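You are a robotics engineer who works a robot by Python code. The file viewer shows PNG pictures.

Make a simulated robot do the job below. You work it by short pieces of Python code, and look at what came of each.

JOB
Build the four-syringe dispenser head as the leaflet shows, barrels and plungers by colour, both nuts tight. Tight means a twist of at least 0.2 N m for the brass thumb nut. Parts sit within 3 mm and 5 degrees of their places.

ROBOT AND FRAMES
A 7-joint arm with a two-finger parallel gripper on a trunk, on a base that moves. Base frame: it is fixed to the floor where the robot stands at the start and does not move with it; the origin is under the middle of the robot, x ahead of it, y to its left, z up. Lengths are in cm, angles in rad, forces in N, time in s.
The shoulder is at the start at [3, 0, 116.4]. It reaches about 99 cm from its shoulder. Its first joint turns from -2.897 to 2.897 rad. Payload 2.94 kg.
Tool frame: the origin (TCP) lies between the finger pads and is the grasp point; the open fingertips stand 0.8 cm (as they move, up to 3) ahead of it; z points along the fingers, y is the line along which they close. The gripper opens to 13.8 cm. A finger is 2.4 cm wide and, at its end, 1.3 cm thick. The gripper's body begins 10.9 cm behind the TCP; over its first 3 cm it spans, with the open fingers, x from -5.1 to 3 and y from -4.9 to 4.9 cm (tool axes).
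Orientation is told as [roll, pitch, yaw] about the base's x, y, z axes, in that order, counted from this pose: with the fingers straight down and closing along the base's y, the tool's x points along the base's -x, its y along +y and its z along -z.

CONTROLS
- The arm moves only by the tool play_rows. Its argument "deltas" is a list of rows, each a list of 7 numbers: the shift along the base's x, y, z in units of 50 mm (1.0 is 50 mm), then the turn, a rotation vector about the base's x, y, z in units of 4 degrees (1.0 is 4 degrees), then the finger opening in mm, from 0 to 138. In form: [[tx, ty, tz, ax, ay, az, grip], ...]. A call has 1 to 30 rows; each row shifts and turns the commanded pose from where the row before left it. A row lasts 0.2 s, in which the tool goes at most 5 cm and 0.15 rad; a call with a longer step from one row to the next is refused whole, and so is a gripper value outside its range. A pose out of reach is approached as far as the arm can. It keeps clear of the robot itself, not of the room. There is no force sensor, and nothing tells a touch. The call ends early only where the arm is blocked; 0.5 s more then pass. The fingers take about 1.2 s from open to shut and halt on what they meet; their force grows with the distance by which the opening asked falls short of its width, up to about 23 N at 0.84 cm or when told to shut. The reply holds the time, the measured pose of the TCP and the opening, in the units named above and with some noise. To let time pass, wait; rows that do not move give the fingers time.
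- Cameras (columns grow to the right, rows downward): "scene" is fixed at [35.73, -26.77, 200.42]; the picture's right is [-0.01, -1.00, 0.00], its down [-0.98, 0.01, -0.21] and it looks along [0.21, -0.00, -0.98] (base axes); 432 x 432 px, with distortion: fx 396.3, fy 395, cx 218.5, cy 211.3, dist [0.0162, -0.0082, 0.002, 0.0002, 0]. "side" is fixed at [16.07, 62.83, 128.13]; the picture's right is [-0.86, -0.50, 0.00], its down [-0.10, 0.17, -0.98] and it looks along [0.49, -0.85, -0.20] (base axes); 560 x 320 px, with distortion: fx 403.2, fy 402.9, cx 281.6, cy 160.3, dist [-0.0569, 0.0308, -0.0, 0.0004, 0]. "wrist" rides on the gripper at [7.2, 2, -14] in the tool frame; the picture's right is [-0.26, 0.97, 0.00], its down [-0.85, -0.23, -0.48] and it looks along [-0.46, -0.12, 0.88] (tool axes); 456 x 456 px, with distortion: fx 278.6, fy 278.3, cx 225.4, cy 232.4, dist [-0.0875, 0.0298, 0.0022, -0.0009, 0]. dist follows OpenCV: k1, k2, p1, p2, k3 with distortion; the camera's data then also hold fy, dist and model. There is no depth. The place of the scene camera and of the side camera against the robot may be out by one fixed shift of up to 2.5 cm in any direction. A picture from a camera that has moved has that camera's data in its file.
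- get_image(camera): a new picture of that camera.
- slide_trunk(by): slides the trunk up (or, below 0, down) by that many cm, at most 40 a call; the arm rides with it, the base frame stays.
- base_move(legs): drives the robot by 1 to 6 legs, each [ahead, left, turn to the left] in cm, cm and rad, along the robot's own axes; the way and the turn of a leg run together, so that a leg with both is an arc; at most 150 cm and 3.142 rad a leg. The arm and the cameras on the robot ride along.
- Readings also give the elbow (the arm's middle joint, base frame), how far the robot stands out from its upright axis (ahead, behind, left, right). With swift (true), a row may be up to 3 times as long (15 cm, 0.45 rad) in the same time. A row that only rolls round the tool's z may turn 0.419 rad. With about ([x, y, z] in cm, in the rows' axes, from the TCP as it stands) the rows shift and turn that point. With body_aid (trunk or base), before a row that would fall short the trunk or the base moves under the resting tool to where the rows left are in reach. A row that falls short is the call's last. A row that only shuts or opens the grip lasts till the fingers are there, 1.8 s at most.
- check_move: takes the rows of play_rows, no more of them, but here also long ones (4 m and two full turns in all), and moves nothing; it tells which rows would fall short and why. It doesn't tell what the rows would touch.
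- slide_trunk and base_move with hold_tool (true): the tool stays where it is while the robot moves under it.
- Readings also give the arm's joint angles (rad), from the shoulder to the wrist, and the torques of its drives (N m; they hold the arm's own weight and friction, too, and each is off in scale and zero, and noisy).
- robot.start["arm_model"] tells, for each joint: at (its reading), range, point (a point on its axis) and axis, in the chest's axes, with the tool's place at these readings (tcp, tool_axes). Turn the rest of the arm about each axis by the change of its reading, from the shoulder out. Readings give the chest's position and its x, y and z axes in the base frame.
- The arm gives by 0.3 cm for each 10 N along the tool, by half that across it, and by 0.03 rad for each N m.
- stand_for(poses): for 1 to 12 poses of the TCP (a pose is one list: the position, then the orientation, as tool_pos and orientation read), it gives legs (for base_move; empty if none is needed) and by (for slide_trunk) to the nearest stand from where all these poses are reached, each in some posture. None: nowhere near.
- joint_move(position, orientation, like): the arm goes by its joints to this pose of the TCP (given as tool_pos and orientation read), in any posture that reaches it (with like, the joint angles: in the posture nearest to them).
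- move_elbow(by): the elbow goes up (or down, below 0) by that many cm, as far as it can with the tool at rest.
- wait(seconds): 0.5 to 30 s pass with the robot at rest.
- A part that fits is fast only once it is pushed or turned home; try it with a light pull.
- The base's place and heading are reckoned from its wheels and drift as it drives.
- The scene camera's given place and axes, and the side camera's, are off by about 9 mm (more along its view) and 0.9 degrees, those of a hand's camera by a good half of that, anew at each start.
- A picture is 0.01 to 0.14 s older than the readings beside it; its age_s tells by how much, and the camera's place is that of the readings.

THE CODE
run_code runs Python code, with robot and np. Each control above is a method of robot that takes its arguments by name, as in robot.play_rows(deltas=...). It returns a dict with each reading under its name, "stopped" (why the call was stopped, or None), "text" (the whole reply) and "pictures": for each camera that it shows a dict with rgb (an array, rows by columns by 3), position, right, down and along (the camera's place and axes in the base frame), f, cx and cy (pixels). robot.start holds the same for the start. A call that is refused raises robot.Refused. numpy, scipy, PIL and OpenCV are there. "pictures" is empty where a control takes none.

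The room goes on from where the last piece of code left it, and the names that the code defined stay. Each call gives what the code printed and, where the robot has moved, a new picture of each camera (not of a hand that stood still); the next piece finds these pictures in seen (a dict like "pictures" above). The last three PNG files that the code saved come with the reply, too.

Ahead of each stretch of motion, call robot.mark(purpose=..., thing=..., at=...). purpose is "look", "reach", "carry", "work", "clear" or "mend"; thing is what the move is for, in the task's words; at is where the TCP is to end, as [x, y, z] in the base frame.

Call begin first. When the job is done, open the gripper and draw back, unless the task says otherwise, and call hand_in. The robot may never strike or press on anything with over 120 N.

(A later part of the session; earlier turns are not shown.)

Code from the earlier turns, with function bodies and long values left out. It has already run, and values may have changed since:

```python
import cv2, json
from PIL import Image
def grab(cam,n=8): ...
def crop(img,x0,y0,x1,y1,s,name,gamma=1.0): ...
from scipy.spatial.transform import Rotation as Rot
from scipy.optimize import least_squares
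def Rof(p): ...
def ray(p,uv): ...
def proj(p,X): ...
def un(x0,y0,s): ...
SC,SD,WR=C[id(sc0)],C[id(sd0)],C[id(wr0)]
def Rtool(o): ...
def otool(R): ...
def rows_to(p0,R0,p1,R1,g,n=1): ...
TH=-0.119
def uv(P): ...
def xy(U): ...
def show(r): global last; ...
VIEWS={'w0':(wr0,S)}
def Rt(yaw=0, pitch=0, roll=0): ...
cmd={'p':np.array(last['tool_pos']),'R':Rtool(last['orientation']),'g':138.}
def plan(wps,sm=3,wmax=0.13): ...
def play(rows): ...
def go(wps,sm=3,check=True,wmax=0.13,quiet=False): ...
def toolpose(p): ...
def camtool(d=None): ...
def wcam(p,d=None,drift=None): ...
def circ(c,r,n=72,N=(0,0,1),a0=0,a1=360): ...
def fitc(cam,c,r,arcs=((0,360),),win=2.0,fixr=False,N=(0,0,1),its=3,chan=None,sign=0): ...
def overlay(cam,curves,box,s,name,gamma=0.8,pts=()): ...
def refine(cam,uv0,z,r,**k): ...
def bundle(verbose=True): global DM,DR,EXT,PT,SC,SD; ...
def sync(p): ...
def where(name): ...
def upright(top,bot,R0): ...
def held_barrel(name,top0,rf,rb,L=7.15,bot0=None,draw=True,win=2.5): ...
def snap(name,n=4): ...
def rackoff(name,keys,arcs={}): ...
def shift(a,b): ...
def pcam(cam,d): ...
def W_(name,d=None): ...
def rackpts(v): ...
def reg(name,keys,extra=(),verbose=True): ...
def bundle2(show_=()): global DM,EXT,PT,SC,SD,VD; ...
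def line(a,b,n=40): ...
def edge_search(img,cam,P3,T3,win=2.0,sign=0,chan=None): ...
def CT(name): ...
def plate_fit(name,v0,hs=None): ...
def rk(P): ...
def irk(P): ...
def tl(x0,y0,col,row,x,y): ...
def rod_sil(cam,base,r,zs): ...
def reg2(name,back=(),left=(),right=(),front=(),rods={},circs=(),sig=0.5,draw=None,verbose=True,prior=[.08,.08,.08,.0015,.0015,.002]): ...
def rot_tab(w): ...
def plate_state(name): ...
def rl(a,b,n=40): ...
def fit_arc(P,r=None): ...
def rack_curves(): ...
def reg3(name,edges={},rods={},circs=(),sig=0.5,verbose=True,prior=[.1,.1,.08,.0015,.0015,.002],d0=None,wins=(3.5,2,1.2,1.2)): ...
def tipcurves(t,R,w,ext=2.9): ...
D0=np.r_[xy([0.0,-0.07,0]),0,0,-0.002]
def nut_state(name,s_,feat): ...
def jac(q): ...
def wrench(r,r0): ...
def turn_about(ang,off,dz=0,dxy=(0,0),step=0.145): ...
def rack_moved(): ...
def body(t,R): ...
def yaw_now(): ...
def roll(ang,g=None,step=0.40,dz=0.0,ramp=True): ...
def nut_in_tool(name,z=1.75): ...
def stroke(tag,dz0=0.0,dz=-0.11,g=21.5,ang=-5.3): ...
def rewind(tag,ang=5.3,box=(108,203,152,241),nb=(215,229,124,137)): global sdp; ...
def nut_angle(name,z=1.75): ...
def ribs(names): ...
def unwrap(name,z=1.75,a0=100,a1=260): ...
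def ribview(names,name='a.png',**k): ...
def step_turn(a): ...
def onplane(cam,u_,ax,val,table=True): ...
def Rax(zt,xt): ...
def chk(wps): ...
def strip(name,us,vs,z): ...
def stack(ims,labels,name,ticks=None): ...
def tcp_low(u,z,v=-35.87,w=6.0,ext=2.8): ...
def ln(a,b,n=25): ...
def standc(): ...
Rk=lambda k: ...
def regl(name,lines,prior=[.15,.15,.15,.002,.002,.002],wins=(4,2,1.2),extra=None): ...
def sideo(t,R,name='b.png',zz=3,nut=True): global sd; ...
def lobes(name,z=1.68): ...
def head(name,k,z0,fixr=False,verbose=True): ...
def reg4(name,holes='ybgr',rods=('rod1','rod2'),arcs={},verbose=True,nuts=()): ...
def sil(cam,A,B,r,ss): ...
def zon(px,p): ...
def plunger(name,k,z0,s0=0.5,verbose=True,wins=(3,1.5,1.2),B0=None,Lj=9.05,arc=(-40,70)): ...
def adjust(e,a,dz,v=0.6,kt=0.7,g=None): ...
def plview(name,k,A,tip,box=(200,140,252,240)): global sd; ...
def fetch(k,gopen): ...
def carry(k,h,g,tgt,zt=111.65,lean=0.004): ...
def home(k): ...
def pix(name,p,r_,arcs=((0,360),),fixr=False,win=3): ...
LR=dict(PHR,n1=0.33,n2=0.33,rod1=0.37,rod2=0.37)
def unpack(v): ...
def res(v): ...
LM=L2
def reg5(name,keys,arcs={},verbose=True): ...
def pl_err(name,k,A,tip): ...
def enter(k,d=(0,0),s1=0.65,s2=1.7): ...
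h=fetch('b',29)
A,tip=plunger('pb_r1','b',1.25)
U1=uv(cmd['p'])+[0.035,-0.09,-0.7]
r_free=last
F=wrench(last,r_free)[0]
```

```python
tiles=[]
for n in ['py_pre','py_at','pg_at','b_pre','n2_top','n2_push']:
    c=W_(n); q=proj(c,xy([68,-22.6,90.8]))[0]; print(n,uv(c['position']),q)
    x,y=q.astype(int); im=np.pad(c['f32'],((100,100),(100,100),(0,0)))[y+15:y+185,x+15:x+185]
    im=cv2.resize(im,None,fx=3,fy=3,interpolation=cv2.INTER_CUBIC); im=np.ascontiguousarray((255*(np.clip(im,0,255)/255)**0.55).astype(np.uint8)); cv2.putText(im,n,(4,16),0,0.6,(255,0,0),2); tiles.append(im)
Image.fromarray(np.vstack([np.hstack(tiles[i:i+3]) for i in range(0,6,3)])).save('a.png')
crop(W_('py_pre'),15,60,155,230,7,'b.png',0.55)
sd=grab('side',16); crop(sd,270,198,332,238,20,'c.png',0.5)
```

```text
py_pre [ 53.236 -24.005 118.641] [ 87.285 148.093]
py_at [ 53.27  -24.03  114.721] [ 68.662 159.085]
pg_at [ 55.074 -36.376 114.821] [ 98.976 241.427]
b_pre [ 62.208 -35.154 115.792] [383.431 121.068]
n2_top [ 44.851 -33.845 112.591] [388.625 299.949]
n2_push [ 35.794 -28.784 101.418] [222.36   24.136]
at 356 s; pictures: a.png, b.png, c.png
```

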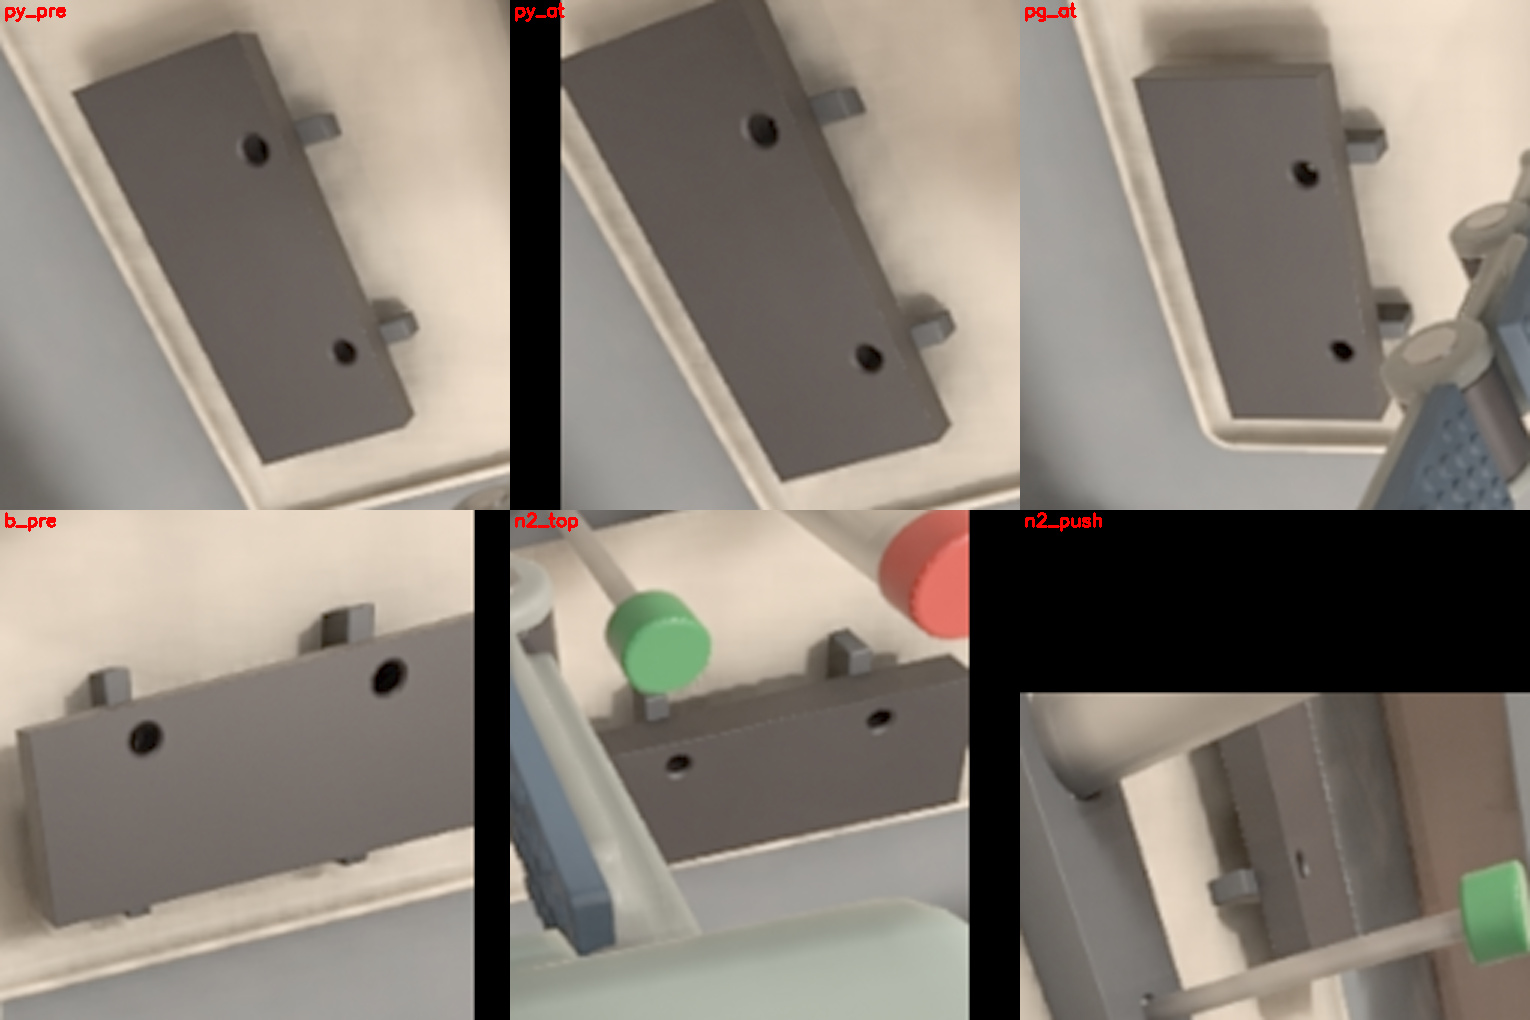

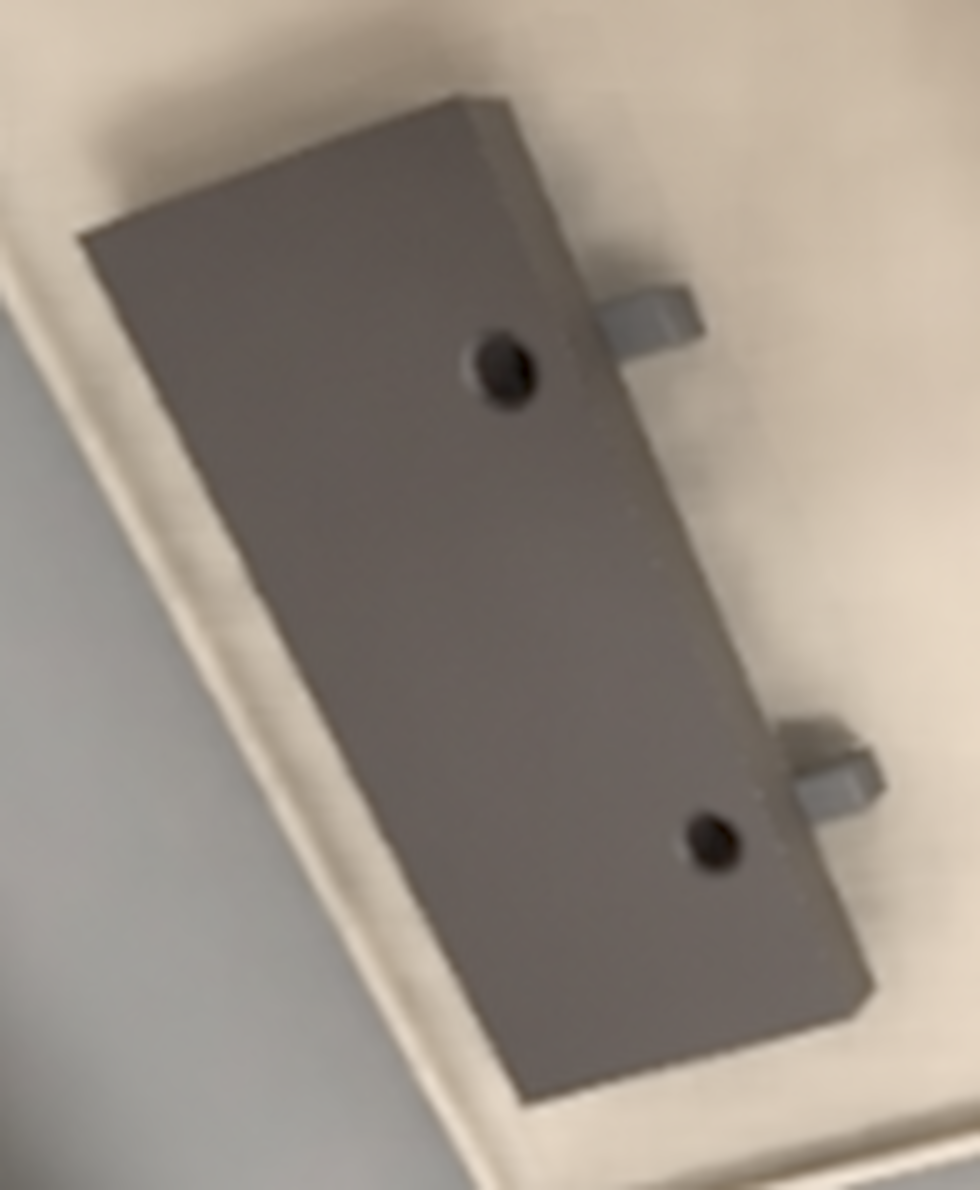

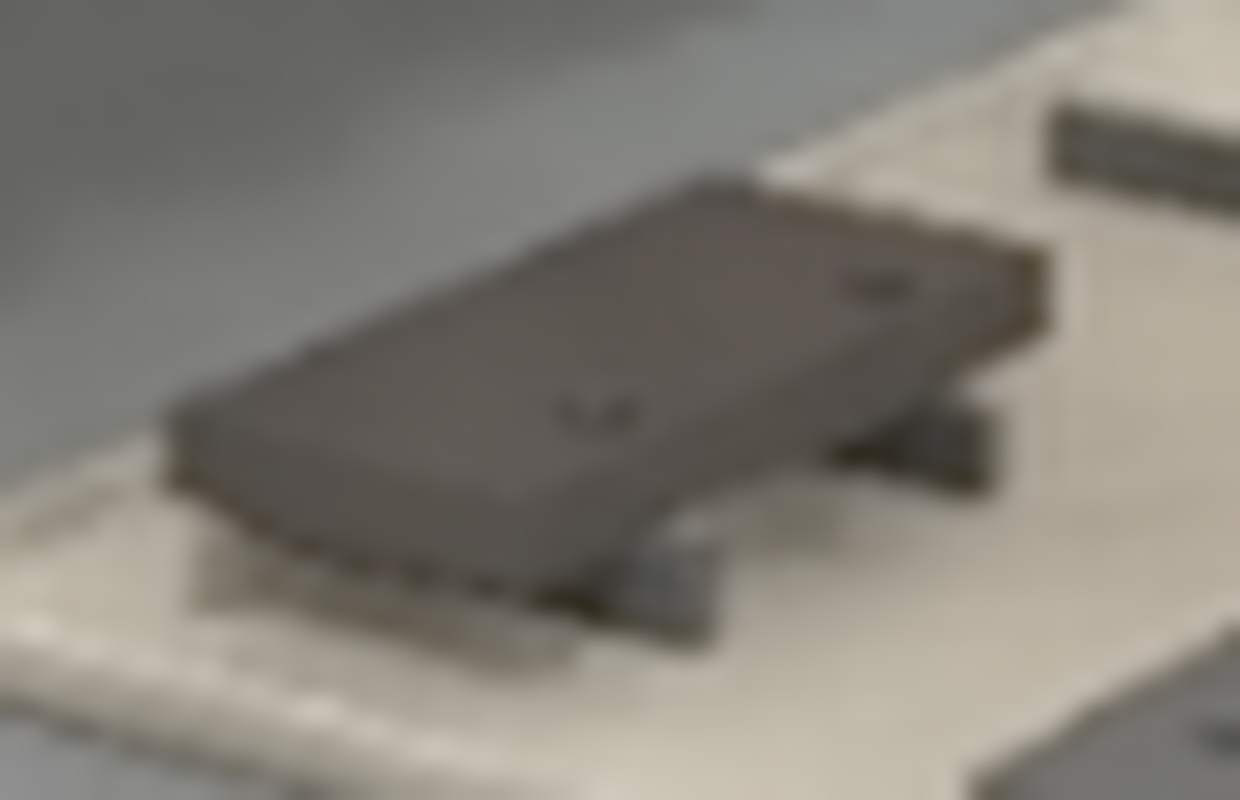

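```python
f_=un(15,60,7); c=W_('py_pre')
for px in [(78,236),(462,94),(852,1017),(523,1105),(502,368),(710,843)]: print(onplane(c,f_(*px),2,91.4))
def slab_pts(par,edges):
    W,Ln,T=par; P=[];Tn=[];G=[]
    for e_,(a,b) in edges:
        for s_ in np.linspace(a,b,max(3,int((b-a)*22))):
            z=-T if e_[-1]=='b' else 0
            if e_[0] in 'hp': P.append([(-1 if e_[0]=='h' else 1)*W/2,(s_-.5)*Ln,z]); Tn.append([0,1,0])     # h: the side with the holes, p: the plain side
            else: P.append([(s_-.5)*W,(1 if e_[0]=='l' else -1)*Ln/2,z]); Tn.append([1,0,0])
            G.append(e_)
    return np.array(P,float),np.array(Tn,float),G
F_=(0.05,0.95)
VS={'py_pre':[('pt',F_),('rt',F_),('lt',F_),('hb',(0.03,0.2)),('hb',(0.32,0.68)),('hb',(0.85,0.97))],'py_at':[('pt',(0.1,0.95)),('lt',F_),('hb',(0.32,0.68)),('hb',(0.85,0.97))],
    'pg_at':[('pt',F_),('lt',(0.2,0.95)),('rb',(0.1,0.9)),('hb',(0.32,0.62))],'b_pre':[('pt',(0.3,0.68)),('pt',(0.02,0.18)),('rb',F_),('hb',(0.32,0.68))],'n2_top':[('pt',(0.3,0.95)),('lt',F_),('hb',(0.35,0.68))]}
names=list(VS); C0={n:W_(n) for n in names}
def pose(v): return xy([v[0],v[1],v[2]]),Rot.from_euler('z',TH+v[3]).as_matrix()
v=np.r_[68.15,-22.55,91.4,0.0,5.8,13.1,1.5,-1.9,3.38,-3.38,np.zeros(6*len(names))]
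for w_ in (4,2,1.2):
    t_,R_=pose(v); OBS=[]; HO=[]
    for i,n in enumerate(names):
        c=pcam(C0[n],v[10+6*i:16+6*i]); P,Tn,G=slab_pts(v[4:7],VS[n]); E_,nr,ok=edge_search(c['f32'],c,P@R_.T+t_,Tn@R_.T,win=w_); OBS.append((E_,nr,ok))
        hs=[]
        for j in (8,9):
            h,rr,_,_=fitc(c,R_@[v[7],v[j],0]+t_,0.48,win=min(w_,3)); hs.append(proj(c,h)[0])
        HO.append(np.array(hs))
    def res(v):
        t_,R_=pose(v); r=[]
        for i,n in enumerate(names):
            d=v[10+6*i:16+6*i]; c=pcam(C0[n],d); P,_,_=slab_pts(v[4:7],VS[n]); E_,nr,ok=OBS[i]
            r+=[np.sum((proj(c,P@R_.T+t_)-E_)*nr,1)[ok]/0.5,(proj(c,np.array([[v[7],v[8],0],[v[7],v[9],0]])@R_.T+t_)-HO[i]).ravel()/0.6,(d-(D0 if n!='b_pre' else 0))/[.12,.12,.12,.002,.002,.003]]
        return np.concatenate(r)
    s=least_squares(res,v,loss='soft_l1'); v=s.x
print(v[:10]); print(v[10:].reshape(-1,6)[:,:3]); PP=v[:10].copy()
def slab_curves(t_,R_,par=None):
    W,Ln,T=PP[4:7]; P,_,_=slab_pts((W,Ln,T),[(a+b,(0,1)) for a in 'hplr' for b in 't']); Pb,_,_=slab_pts((W,Ln,T),[(a+b,(0,1)) for a in 'hplr' for b in 'b'])
    return [P@R_.T+t_,Pb@R_.T+t_,np.vstack([circ(np.array([PP[7],PP[j],0]),0.48,16) for j in (8,9)])@R_.T+t_]
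overlay(pcam(C0['py_pre'],v[10:16]),slab_curves(*pose(v)),(15,60,155,230),7,'a.png',0.55); overlay(dict(SD,f32=sd['f32']),slab_curves(*pose(v)),(270,198,332,238),20,'b.png',0.5)
c=pcam(C0['py_pre'],v[10:16]); print('rail tops',[onplane(c,f_(*px),2,PP[2]-PP[6]) for px in [(655,288),(672,345),(838,762),(857,812)]],'rim',onplane(c,f_(200,640),2,89.3))
```

```text
[ 70.949 -28.789  91.4  ]
[ 65.245 -28.794  91.4  ]
[ 65.344 -15.752  91.4  ]
[ 71.013 -15.773  91.4  ]
[ 66.244 -25.671  91.4  ]
[ 66.288 -18.86   91.4  ]
[ 68.362 -22.523  91.083  -0.004   5.787  13.338   1.404  -1.953   3.463  -3.369]
[[-0.061 -0.243  0.109]
 [ 0.019 -0.075  0.125]
 [ 0.267  0.259 -0.333]
 [-0.018 -0.083 -0.016]
 [-0.096 -0.001 -0.041]]
rail tops [array([ 64.502, -26.393,  89.679]), array([ 64.586, -25.637,  89.679]), array([ 64.662, -19.428,  89.679]), array([ 64.688, -18.618,  89.679])] rim [ 73.652 -23.912  89.3  ]
at 356 s; pictures: a.png, b.png
```

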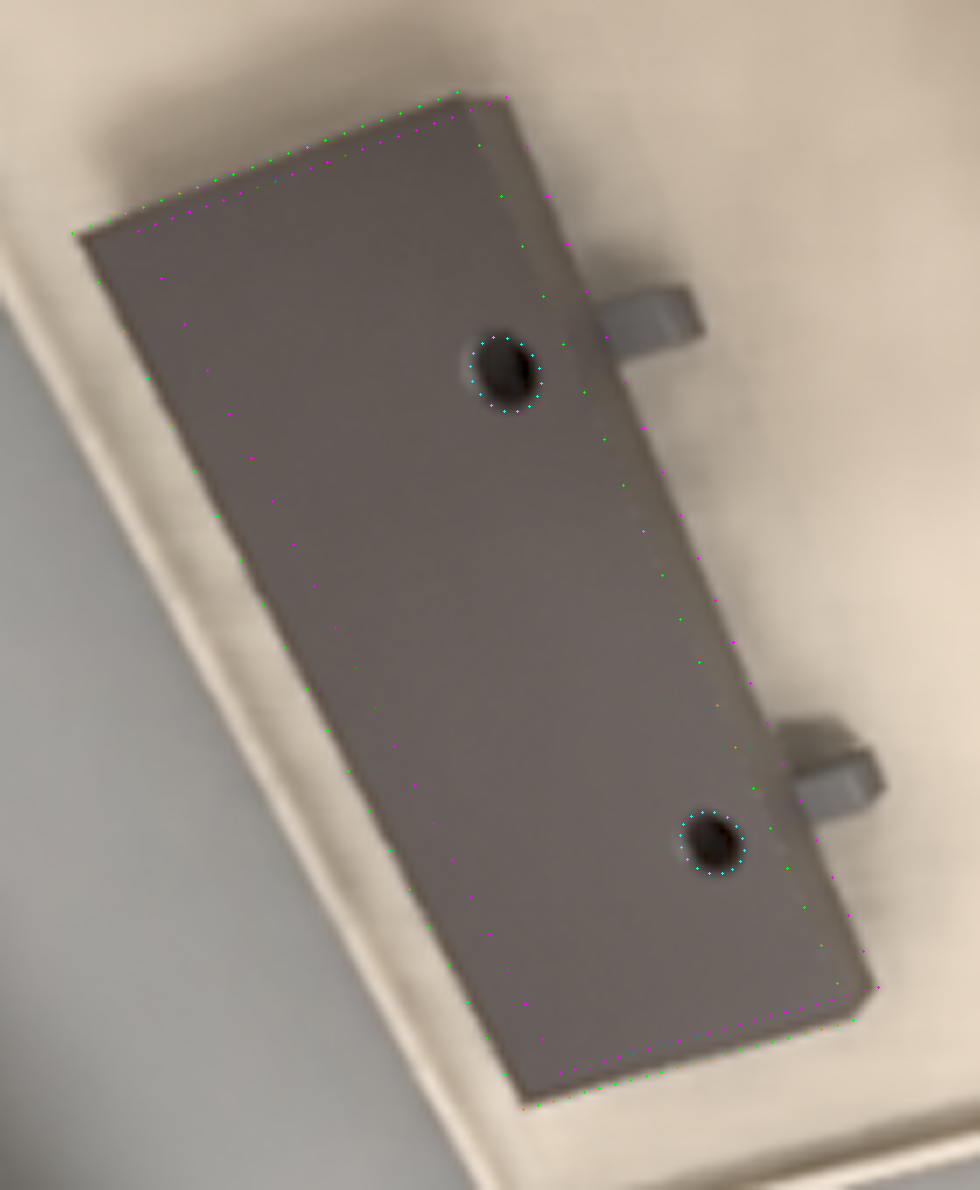

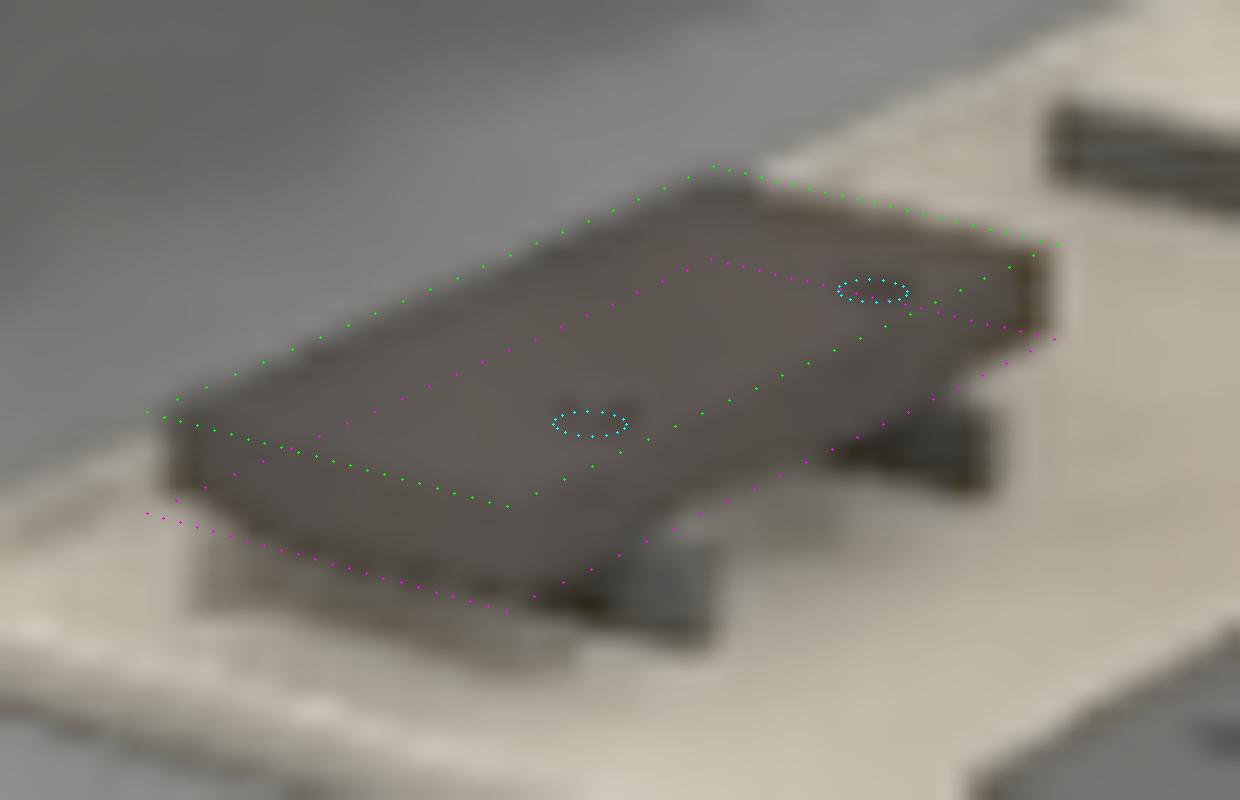

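```python
U0=uv(cmd['p']); U0[2]=103.4
robot.mark(purpose='clear',thing='blue plunger',at=xy(U0+[0,0,5]).tolist())
go([(U0,None,26,1)],sm=1,quiet=True)
RQ=rot_tab([0.004,0.002,0])@Rt(np.pi/2-0.008)
robot.mark(purpose='reach',thing='push plate',at=xy([68.38,-22.22,95.6]).tolist())
go([(U0+[0,0,2.2],None,None,1.2),(U0+[-0.3,0,5.6],None,None,2.2),([70,3,109.5],None,40,3.5),([68,-17,104],RQ,68,4.2),([68.38,-22.22,99],RQ,68,3),([68.38,-22.22,95.6],None,None,1.4)],sm=3)
snap('pp_pre',8); where('pp_pre'); overlay(W_('pp_pre'),slab_curves(*pose(PP)),(110,50,340,330),4.2,'a.png',0.6)
sd=grab('side',10); crop(sd,120,170,220,275,10,'b.png',0.6)
```

```text
t 360.7 uvz [ 68.11  -22.392  95.91 ] ori [-0.001, 0.003, 1.451] w 6.82 stopped None
  q [0.754, 0.97, 0.379, 1.295, -0.391, 0.946, -1.749] 
  tau [-0.27, -20.85, 2.55, -6.62, -0.08, -0.05, 0.04] chest [9.57, 0.58, 123.19] base [9.72, 0.8, -0.005]
  rows 20 meas-cmd [-0.27  -0.172  0.31 ] [-0.007 -0.002  0.007]
pp_pre tool [ 68.086 -22.387  95.858] rpy(table) [0.    0.003 1.57 ] cmd [ 68.38 -22.22  95.6 ]
at 361 s; pictures: scene, wrist, side, a.png, b.png
```

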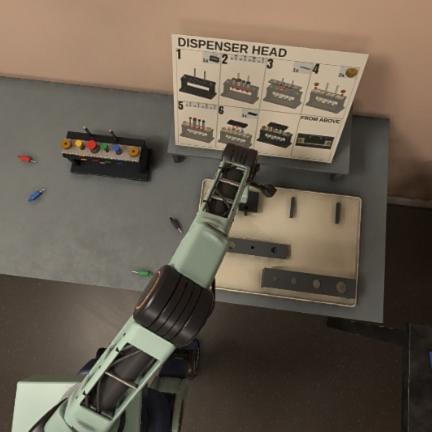

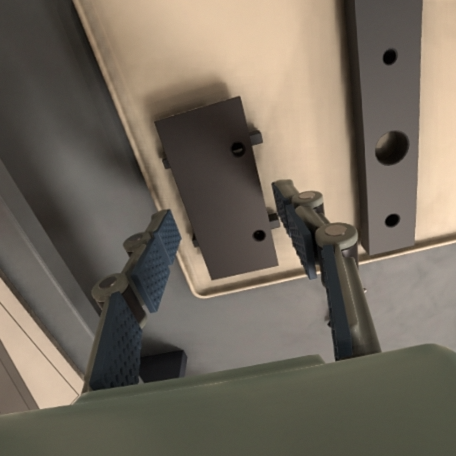

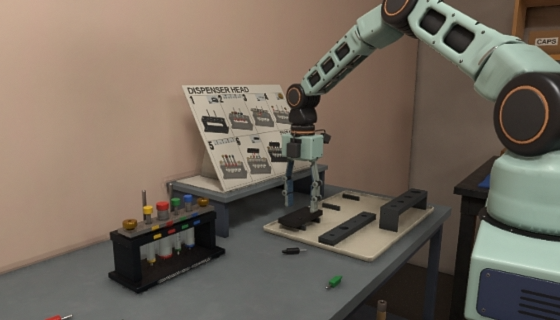

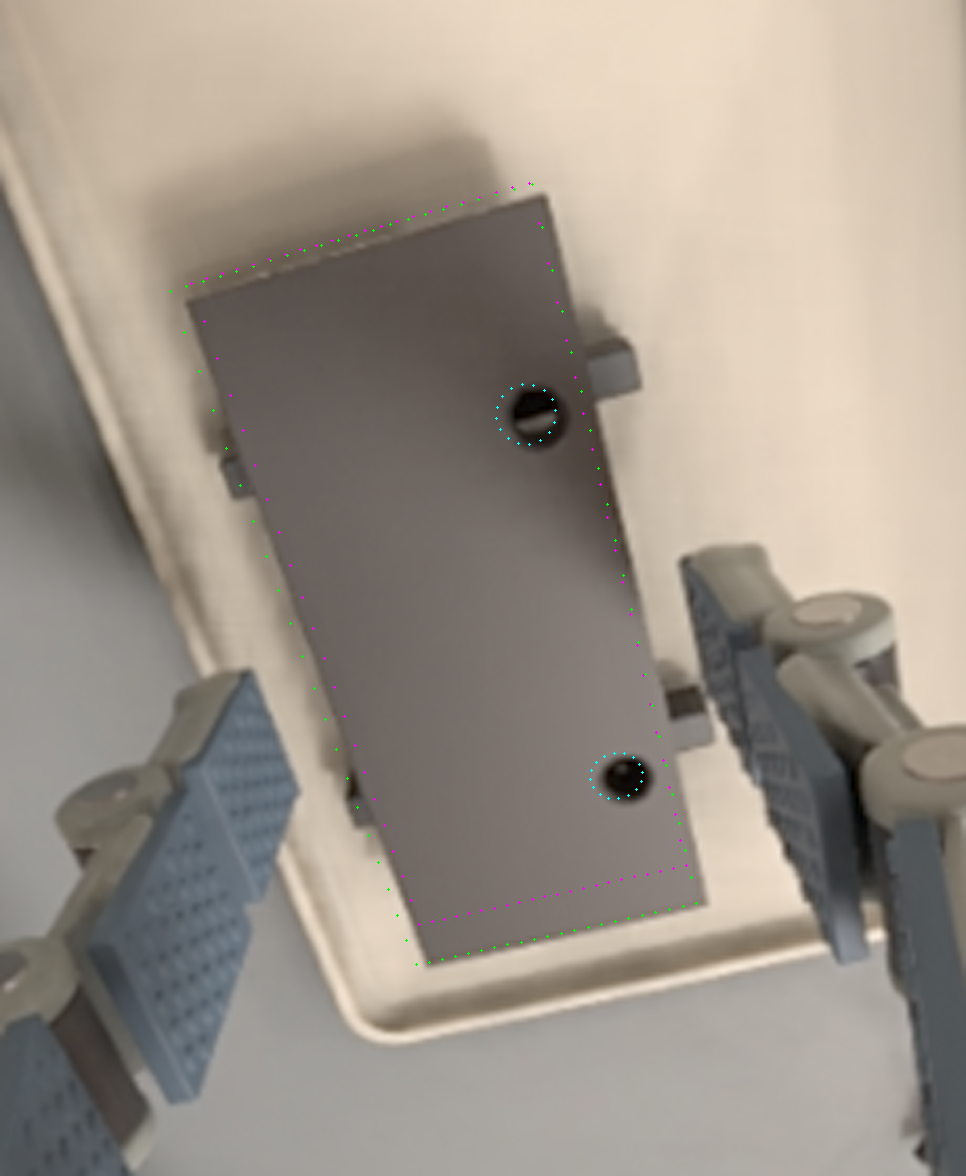

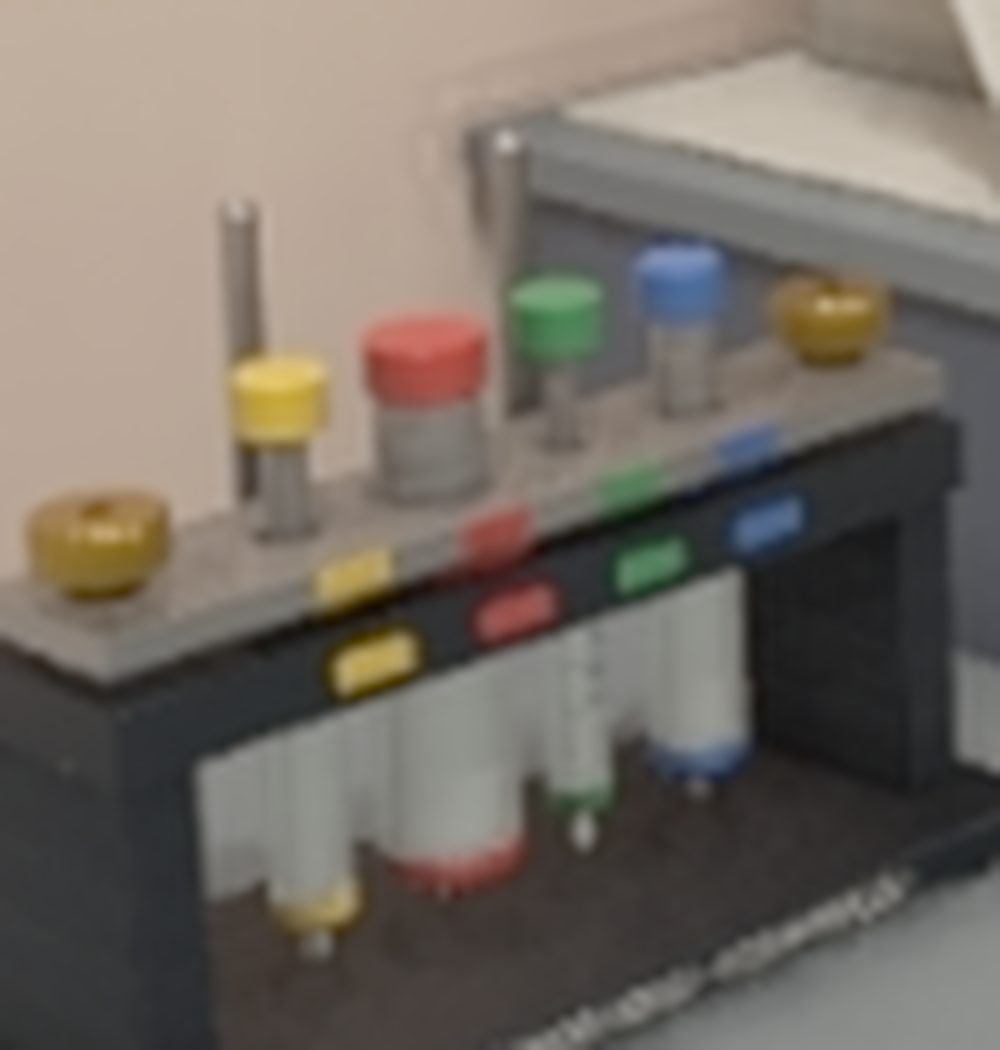

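```python
HS=3.37
def slab_fit(name,v0,edges,free_dims=False,tilt=False,wins=(4,2,1.2),holes=(0,1),verbose=True):
    """slab in the tool frame. v: x,y,z of the top's centre, turn about z, two tilts, W, L, hole offset across, along"""
    ct=CT(name); v=np.array(v0,float); v00=v.copy()
    B=np.array([[0,-1,0],[-1,0,0],[0,0,-1.]])   # slab axes (u,v,up as it lay) in the tool frame
    def P_(v): return v[:3],Rot.from_rotvec([v[4],v[5],v[3]]).as_matrix()@B
    def H_(v): return np.array([[v[8],v[9]+HS,0],[v[8],v[9]-HS,0]])
    for w_ in wins:
        t_,R_=P_(v); P,Tn,G=slab_pts((v[6],v[7],1.2),edges); E_,nr,ok=edge_search(ct['f32'],ct,P@R_.T+t_,Tn@R_.T,win=w_); hs=[];rs=[]
        for j in holes:
            h,rr,_,_=fitc(ct,R_@H_(v)[j]+t_,0.48,win=min(w_,3)); hs.append(proj(ct,h)[0]); rs.append(round(float(rr),3))
        def res(v):
            t_,R_=P_(v); P,_,_=slab_pts((v[6],v[7],1.2),edges)
            return np.r_[np.sum((proj(ct,P@R_.T+t_)-E_)*nr,1)[ok]/0.4,(proj(ct,H_(v)[list(holes)]@R_.T+t_)-np.array(hs)).ravel()/0.15,(v[4:6]-v00[4:6])/(0.05 if tilt else 0.002),(v[6:]-v00[6:])/(0.5 if free_dims else 0.002)]
        s=least_squares(res,v,loss='soft_l1'); v=s.x
    G=np.array(G)[ok]; r=s.fun[:ok.sum()]*.4
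    if verbose: print(name,v.round(4),'hole r',rs,{str(g):round(float(np.median(np.abs(r[G==g]))),2) for g in set(G)})
    t_,R_=P_(v); globals()['SLC']=[slab_pts((v[6],v[7],1.2),[(a+'t',(0,1)) for a in 'hplr'])[0]@R_.T+t_,np.vstack([circ(h,0.48,16) for h in H_(v)])@R_.T+t_]
    return v,t_,R_,H_(v)@R_.T+t_
ED=[('pt',(0.03,0.2)),('pt',(0.33,0.68)),('pt',(0.85,0.97)),('ht',(0.03,0.18)),('ht',(0.33,0.68)),('ht',(0.85,0.97)),('lt',F_),('rt',F_)]
v,t_,R_,H=slab_fit('pp_pre',[0.0,-0.1,4.6,0,0,0,5.7,13.1,-1.95,0],ED,free_dims=True); SV=v.copy()
overlay(CT('pp_pre'),SLC,(130,80,300,300),5.4,'a.png',0.6)
ct=CT('pp_pre'); t,R=toolpose(VIEWS['pp_pre'][0]); print('plate top z by reading',(t+R@t_)[2])
for px in [(685,562),(250,672),(298,790)]:
    o,d=ray(ct,un(110,50,4.2)(*px)); x=1.2 if px[1]<700 else -1.2; print('pad corner',o+d*(x-o[0])/d[0])
```

```text
pp_pre [ 0.069 -0.06   4.466  0.001  0.    -0.     5.738 13.079 -1.927  0.015] hole r [0.486, 0.48] {'rt': 0.11, 'ht': 0.1, 'lt': 0.1, 'pt': 0.2}
plate top z by reading 91.39251605286073
pad corner [1.2   3.495 2.462]
pad corner [ 1.2   -3.438  2.535]
pad corner [-1.2   -3.548  2.937]
at 361 s; pictures: a.png
```

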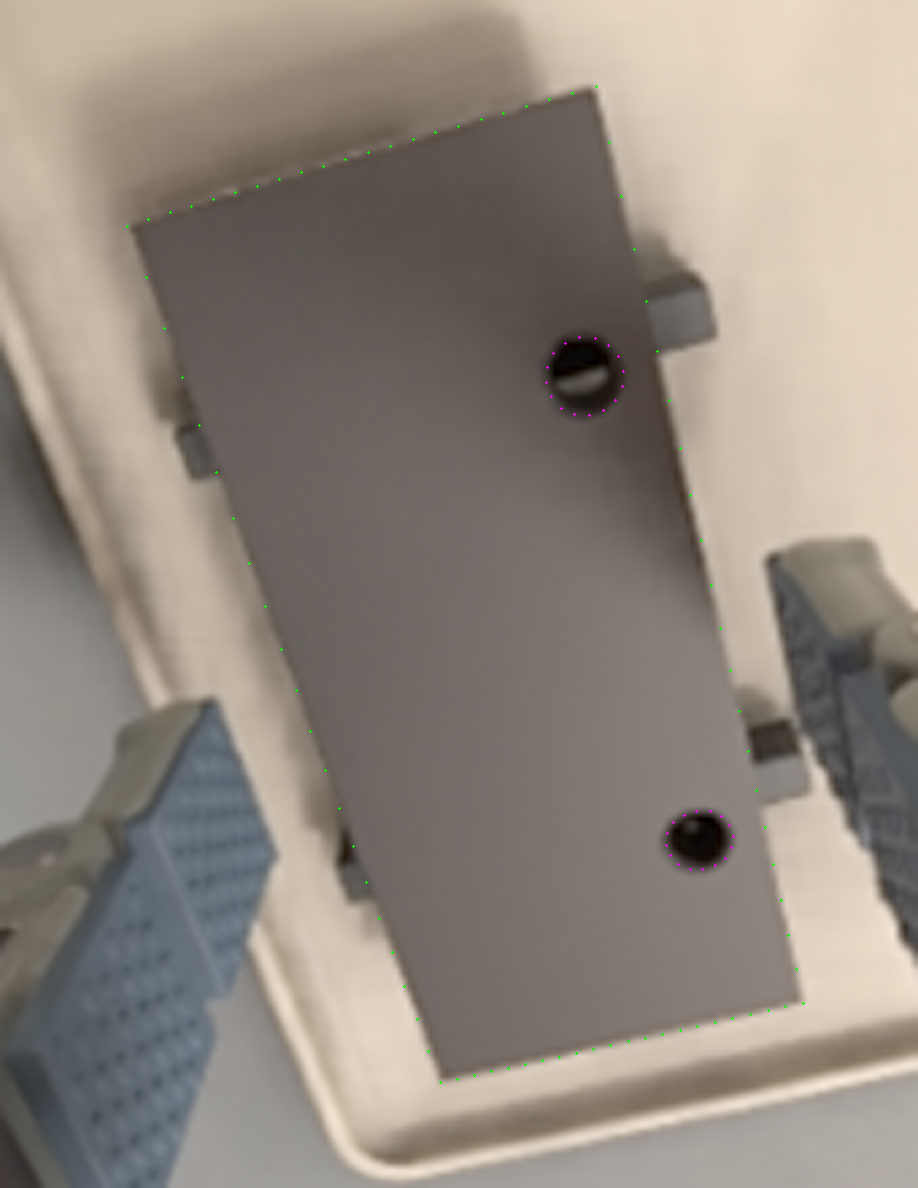

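```python
U1=uv(cmd['p'])+[0.0,-0.02,-2.75]
robot.mark(purpose='reach',thing='push plate',at=xy(U1).tolist())
go([(U1+[0,0,0.6],None,66,0.9),(U1,None,65,0.5)],sm=2); snap('pp_at',5)
ED2=[('pt',(0.03,0.2)),('ht',(0.03,0.18)),('rt',F_),('lt',(0.15,0.85))]
v=SV.copy(); v[2]-=2.75; v,t_,R_,H=slab_fit('pp_at',v,ED2)
if abs(v[1]+0.04)<0.25 and 1.5<v[2]<1.95:
    d=uv(cmd['R']@[0,(v[1]+0.04)*0.7,0]); d[2]=0
    go([(U1+d,None,59,1),(None,None,47,1),(None,None,47,1)],sm=1); snap('pp_grip',6); v,t_,R_,H=slab_fit('pp_grip',v,ED2); overlay(CT('pp_grip'),SLC,(120,80,310,330),4.8,'a.png',0.6)
else: overlay(CT('pp_at'),SLC,(120,80,310,330),4.8,'a.png',0.6)
sd=grab('side',10); crop(sd,270,190,332,238,18,'b.png',0.5)
```

```text
t 362.3 uvz [ 68.105 -22.433  93.01 ] ori [-0.001, 0.005, 1.451] w 6.56 stopped None
  q [0.745, 1.019, 0.367, 1.285, -0.403, 0.906, -1.744] 
  tau [0.22, -20.89, 2.29, -6.4, 0.0, 0.02, -0.02] chest [9.56, 0.57, 123.19] base [9.72, 0.8, -0.005]
  rows 6 meas-cmd [-0.275 -0.193  0.16 ] [-0.009 -0.002  0.007]
pp_at [ 0.043  0.095  1.758  0.003  0.    -0.002  5.737 13.078 -1.927  0.015] hole r [0.503, 0.49] {'rt': 0.23, 'ht': 0.1, 'lt': 0.1, 'pt': 0.4}
t 363.5 uvz [ 68.059 -22.469  92.99 ] ori [-0.001, 0.005, 1.451] w 5.82 stopped None
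  q [0.745, 1.018, 0.365, 1.286, -0.403, 0.906, -1.744] 
  tau [-0.09, -21.49, 2.34, -6.58, -0.05, 0.02, 0.01] chest [9.57, 0.57, 123.19] base [9.72, 0.8, -0.005]
  rows 3 meas-cmd [-0.227 -0.23   0.14 ] [-0.009 -0.002  0.007]
pp_grip [ 0.007 -0.017  1.746  0.003  0.    -0.003  5.737 13.078 -1.927  0.015] hole r [0.502, 0.489] {'rt': 0.2, 'ht': 0.01, 'lt': 0.1, 'pt': 0.09}
at 364 s; pictures: scene, wrist, side, a.png, b.png
```

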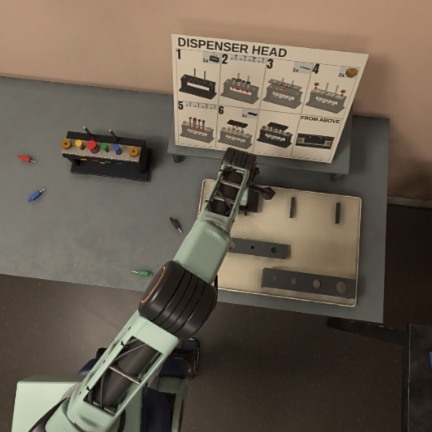

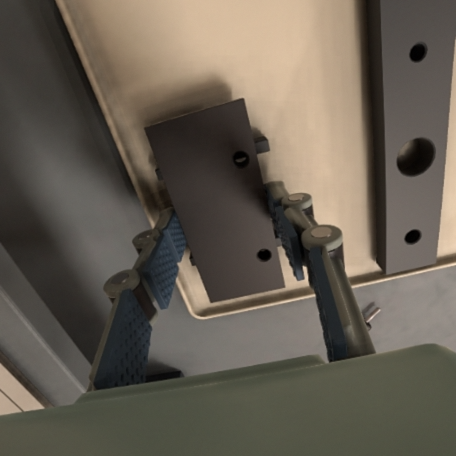

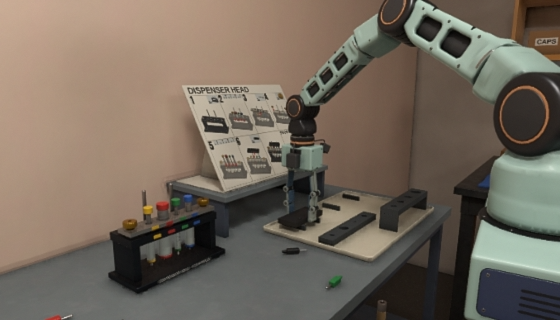

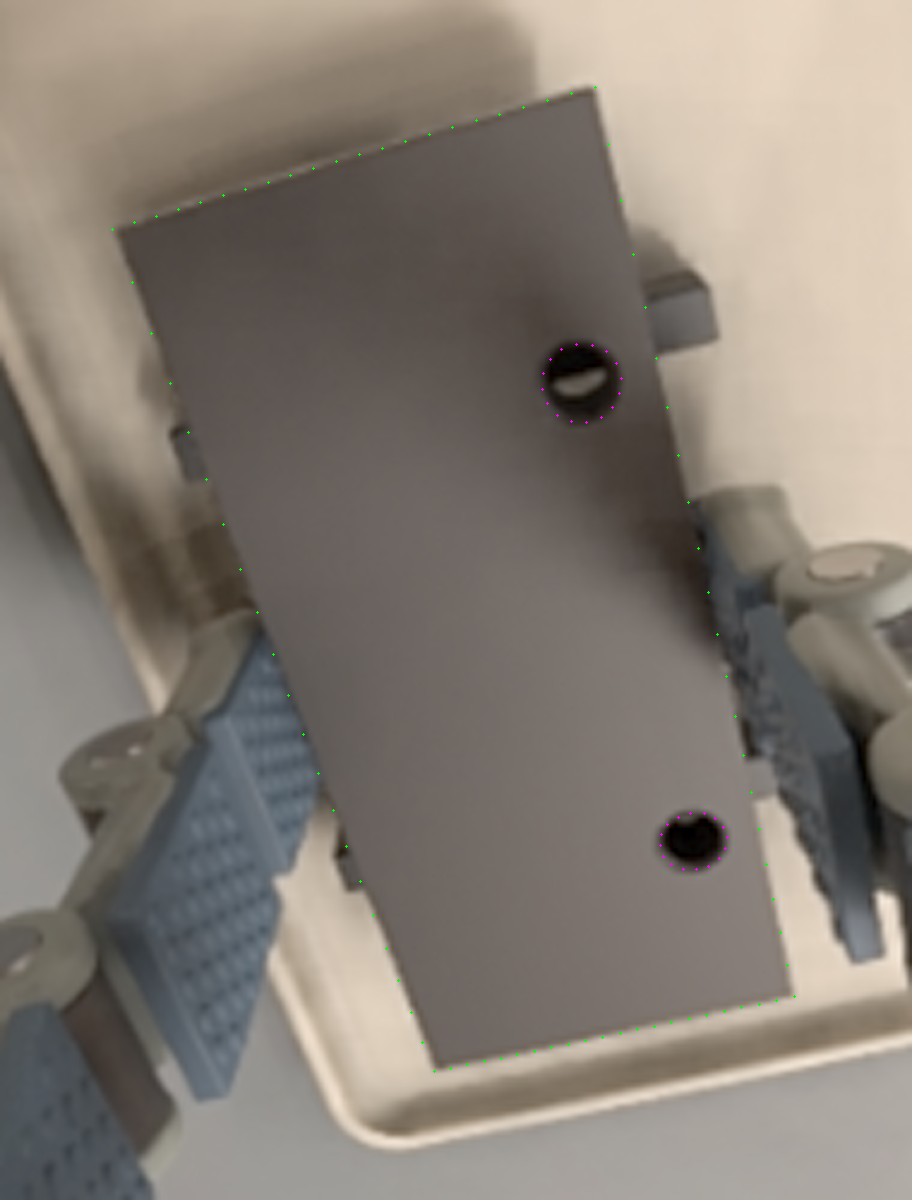

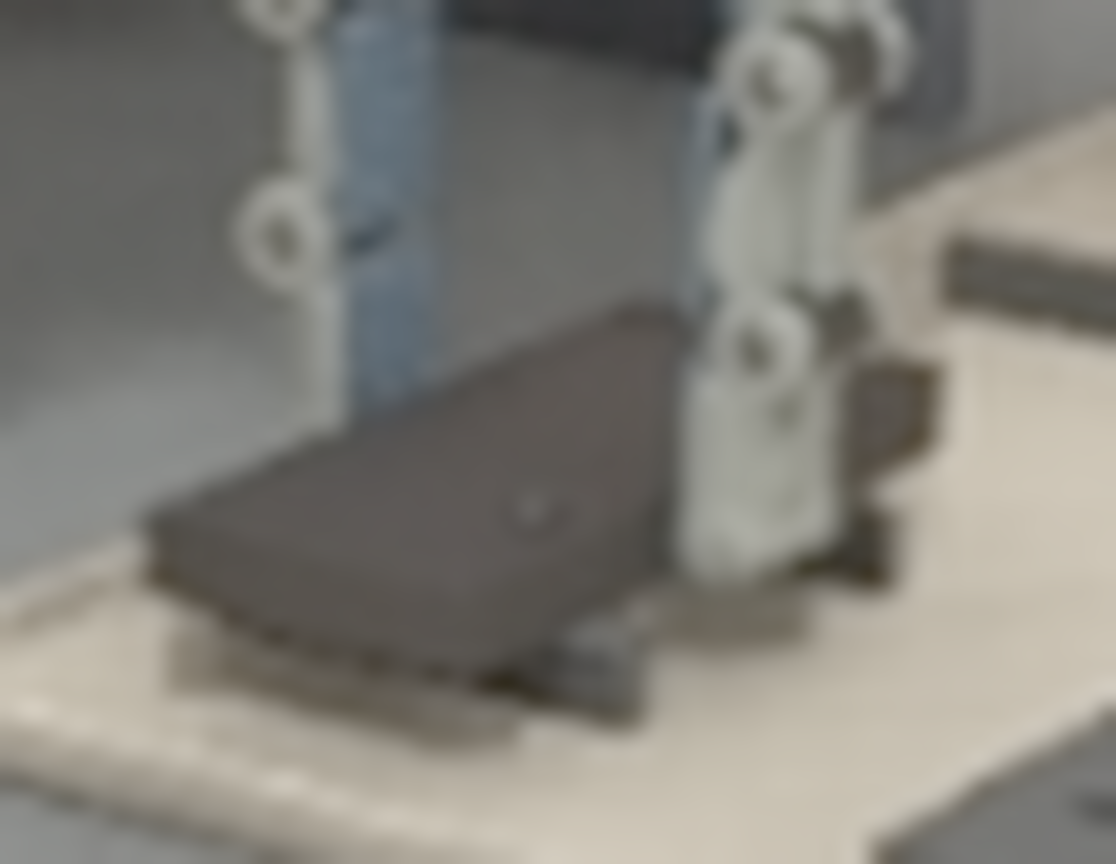

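```python
SVg=v.copy(); U0=uv(cmd['p']); Rg=Rtool(last['orientation'])
Rpl=rot_tab([0.004,0.003,0.003])@Rot.from_euler('z',-np.pi).as_matrix()@Rg; print(otool(Rot.from_euler('z',-TH).as_matrix()@Rpl))
robot.mark(purpose='carry',thing='push plate',at=xy([77.25,15.35,108.9]).tolist())
wps=[(U0+[0,0,2.0],None,None,1.0),(U0+[-1,1,7],Rt(1.3),None,2.6),([66.5,-6,109],Rt(0.0),None,3),([72,11,111],Rt(-1.25),None,3),([77.1,15.2,110.6],Rpl,None,2.4),([77.25,15.35,108.9],None,None,0.9)]
print(len(plan(wps,3,0.148)[0]))
go(wps,sm=3,wmax=0.148); snap('pp_r1',10); where('pp_r1'); r_free=last
v,t_,R_,H=slab_fit('pp_r1',SVg,ED2,tilt=True)
t,R=toolpose(VIEWS['pp_r1'][0]); overlay(W_('pp_r1'),[C@R.T+t for C in SLC]+[np.vstack([circ(rk(LM[k]),LR[k],12) for k in ('n1','n2','rod1','rod2')])]+rack_curves()[:2],(60,20,400,340),3.4,'a.png',0.6)
sd=grab('side',10); crop(sd,110,160,220,250,10,'b.png',0.6)
```

```text
[-0.004  0.009 -1.569]
29
t 369.7 uvz [ 77.098  14.969 109.08 ] ori [-0.005, 0.016, -1.678] w 5.82 stopped None
  q [-0.148, 0.949, -0.18, 0.876, 0.168, 1.33, 1.681] 
  tau [-0.36, -22.28, -1.08, -8.98, 0.11, -0.04, -0.01] chest [9.63, 0.75, 123.24] base [9.72, 0.81, -0.005]
  rows 29 meas-cmd [-0.152 -0.381  0.18 ] [0.007 0.    0.01 ]
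pp_r1 tool [ 77.085  15.153 109.144] rpy(table) [-0.005  0.014 -1.559] cmd [ 77.25  15.35 108.9 ]
pp_r1 [ 0.039 -0.074  1.892 -0.003 -0.001 -0.03   5.737 13.079 -1.927  0.015] hole r [0.442, 0.483] {'rt': 0.14, 'lt': 0.03, 'pt': 0.1}
at 370 s; pictures: scene, wrist, side, a.png, b.png
```

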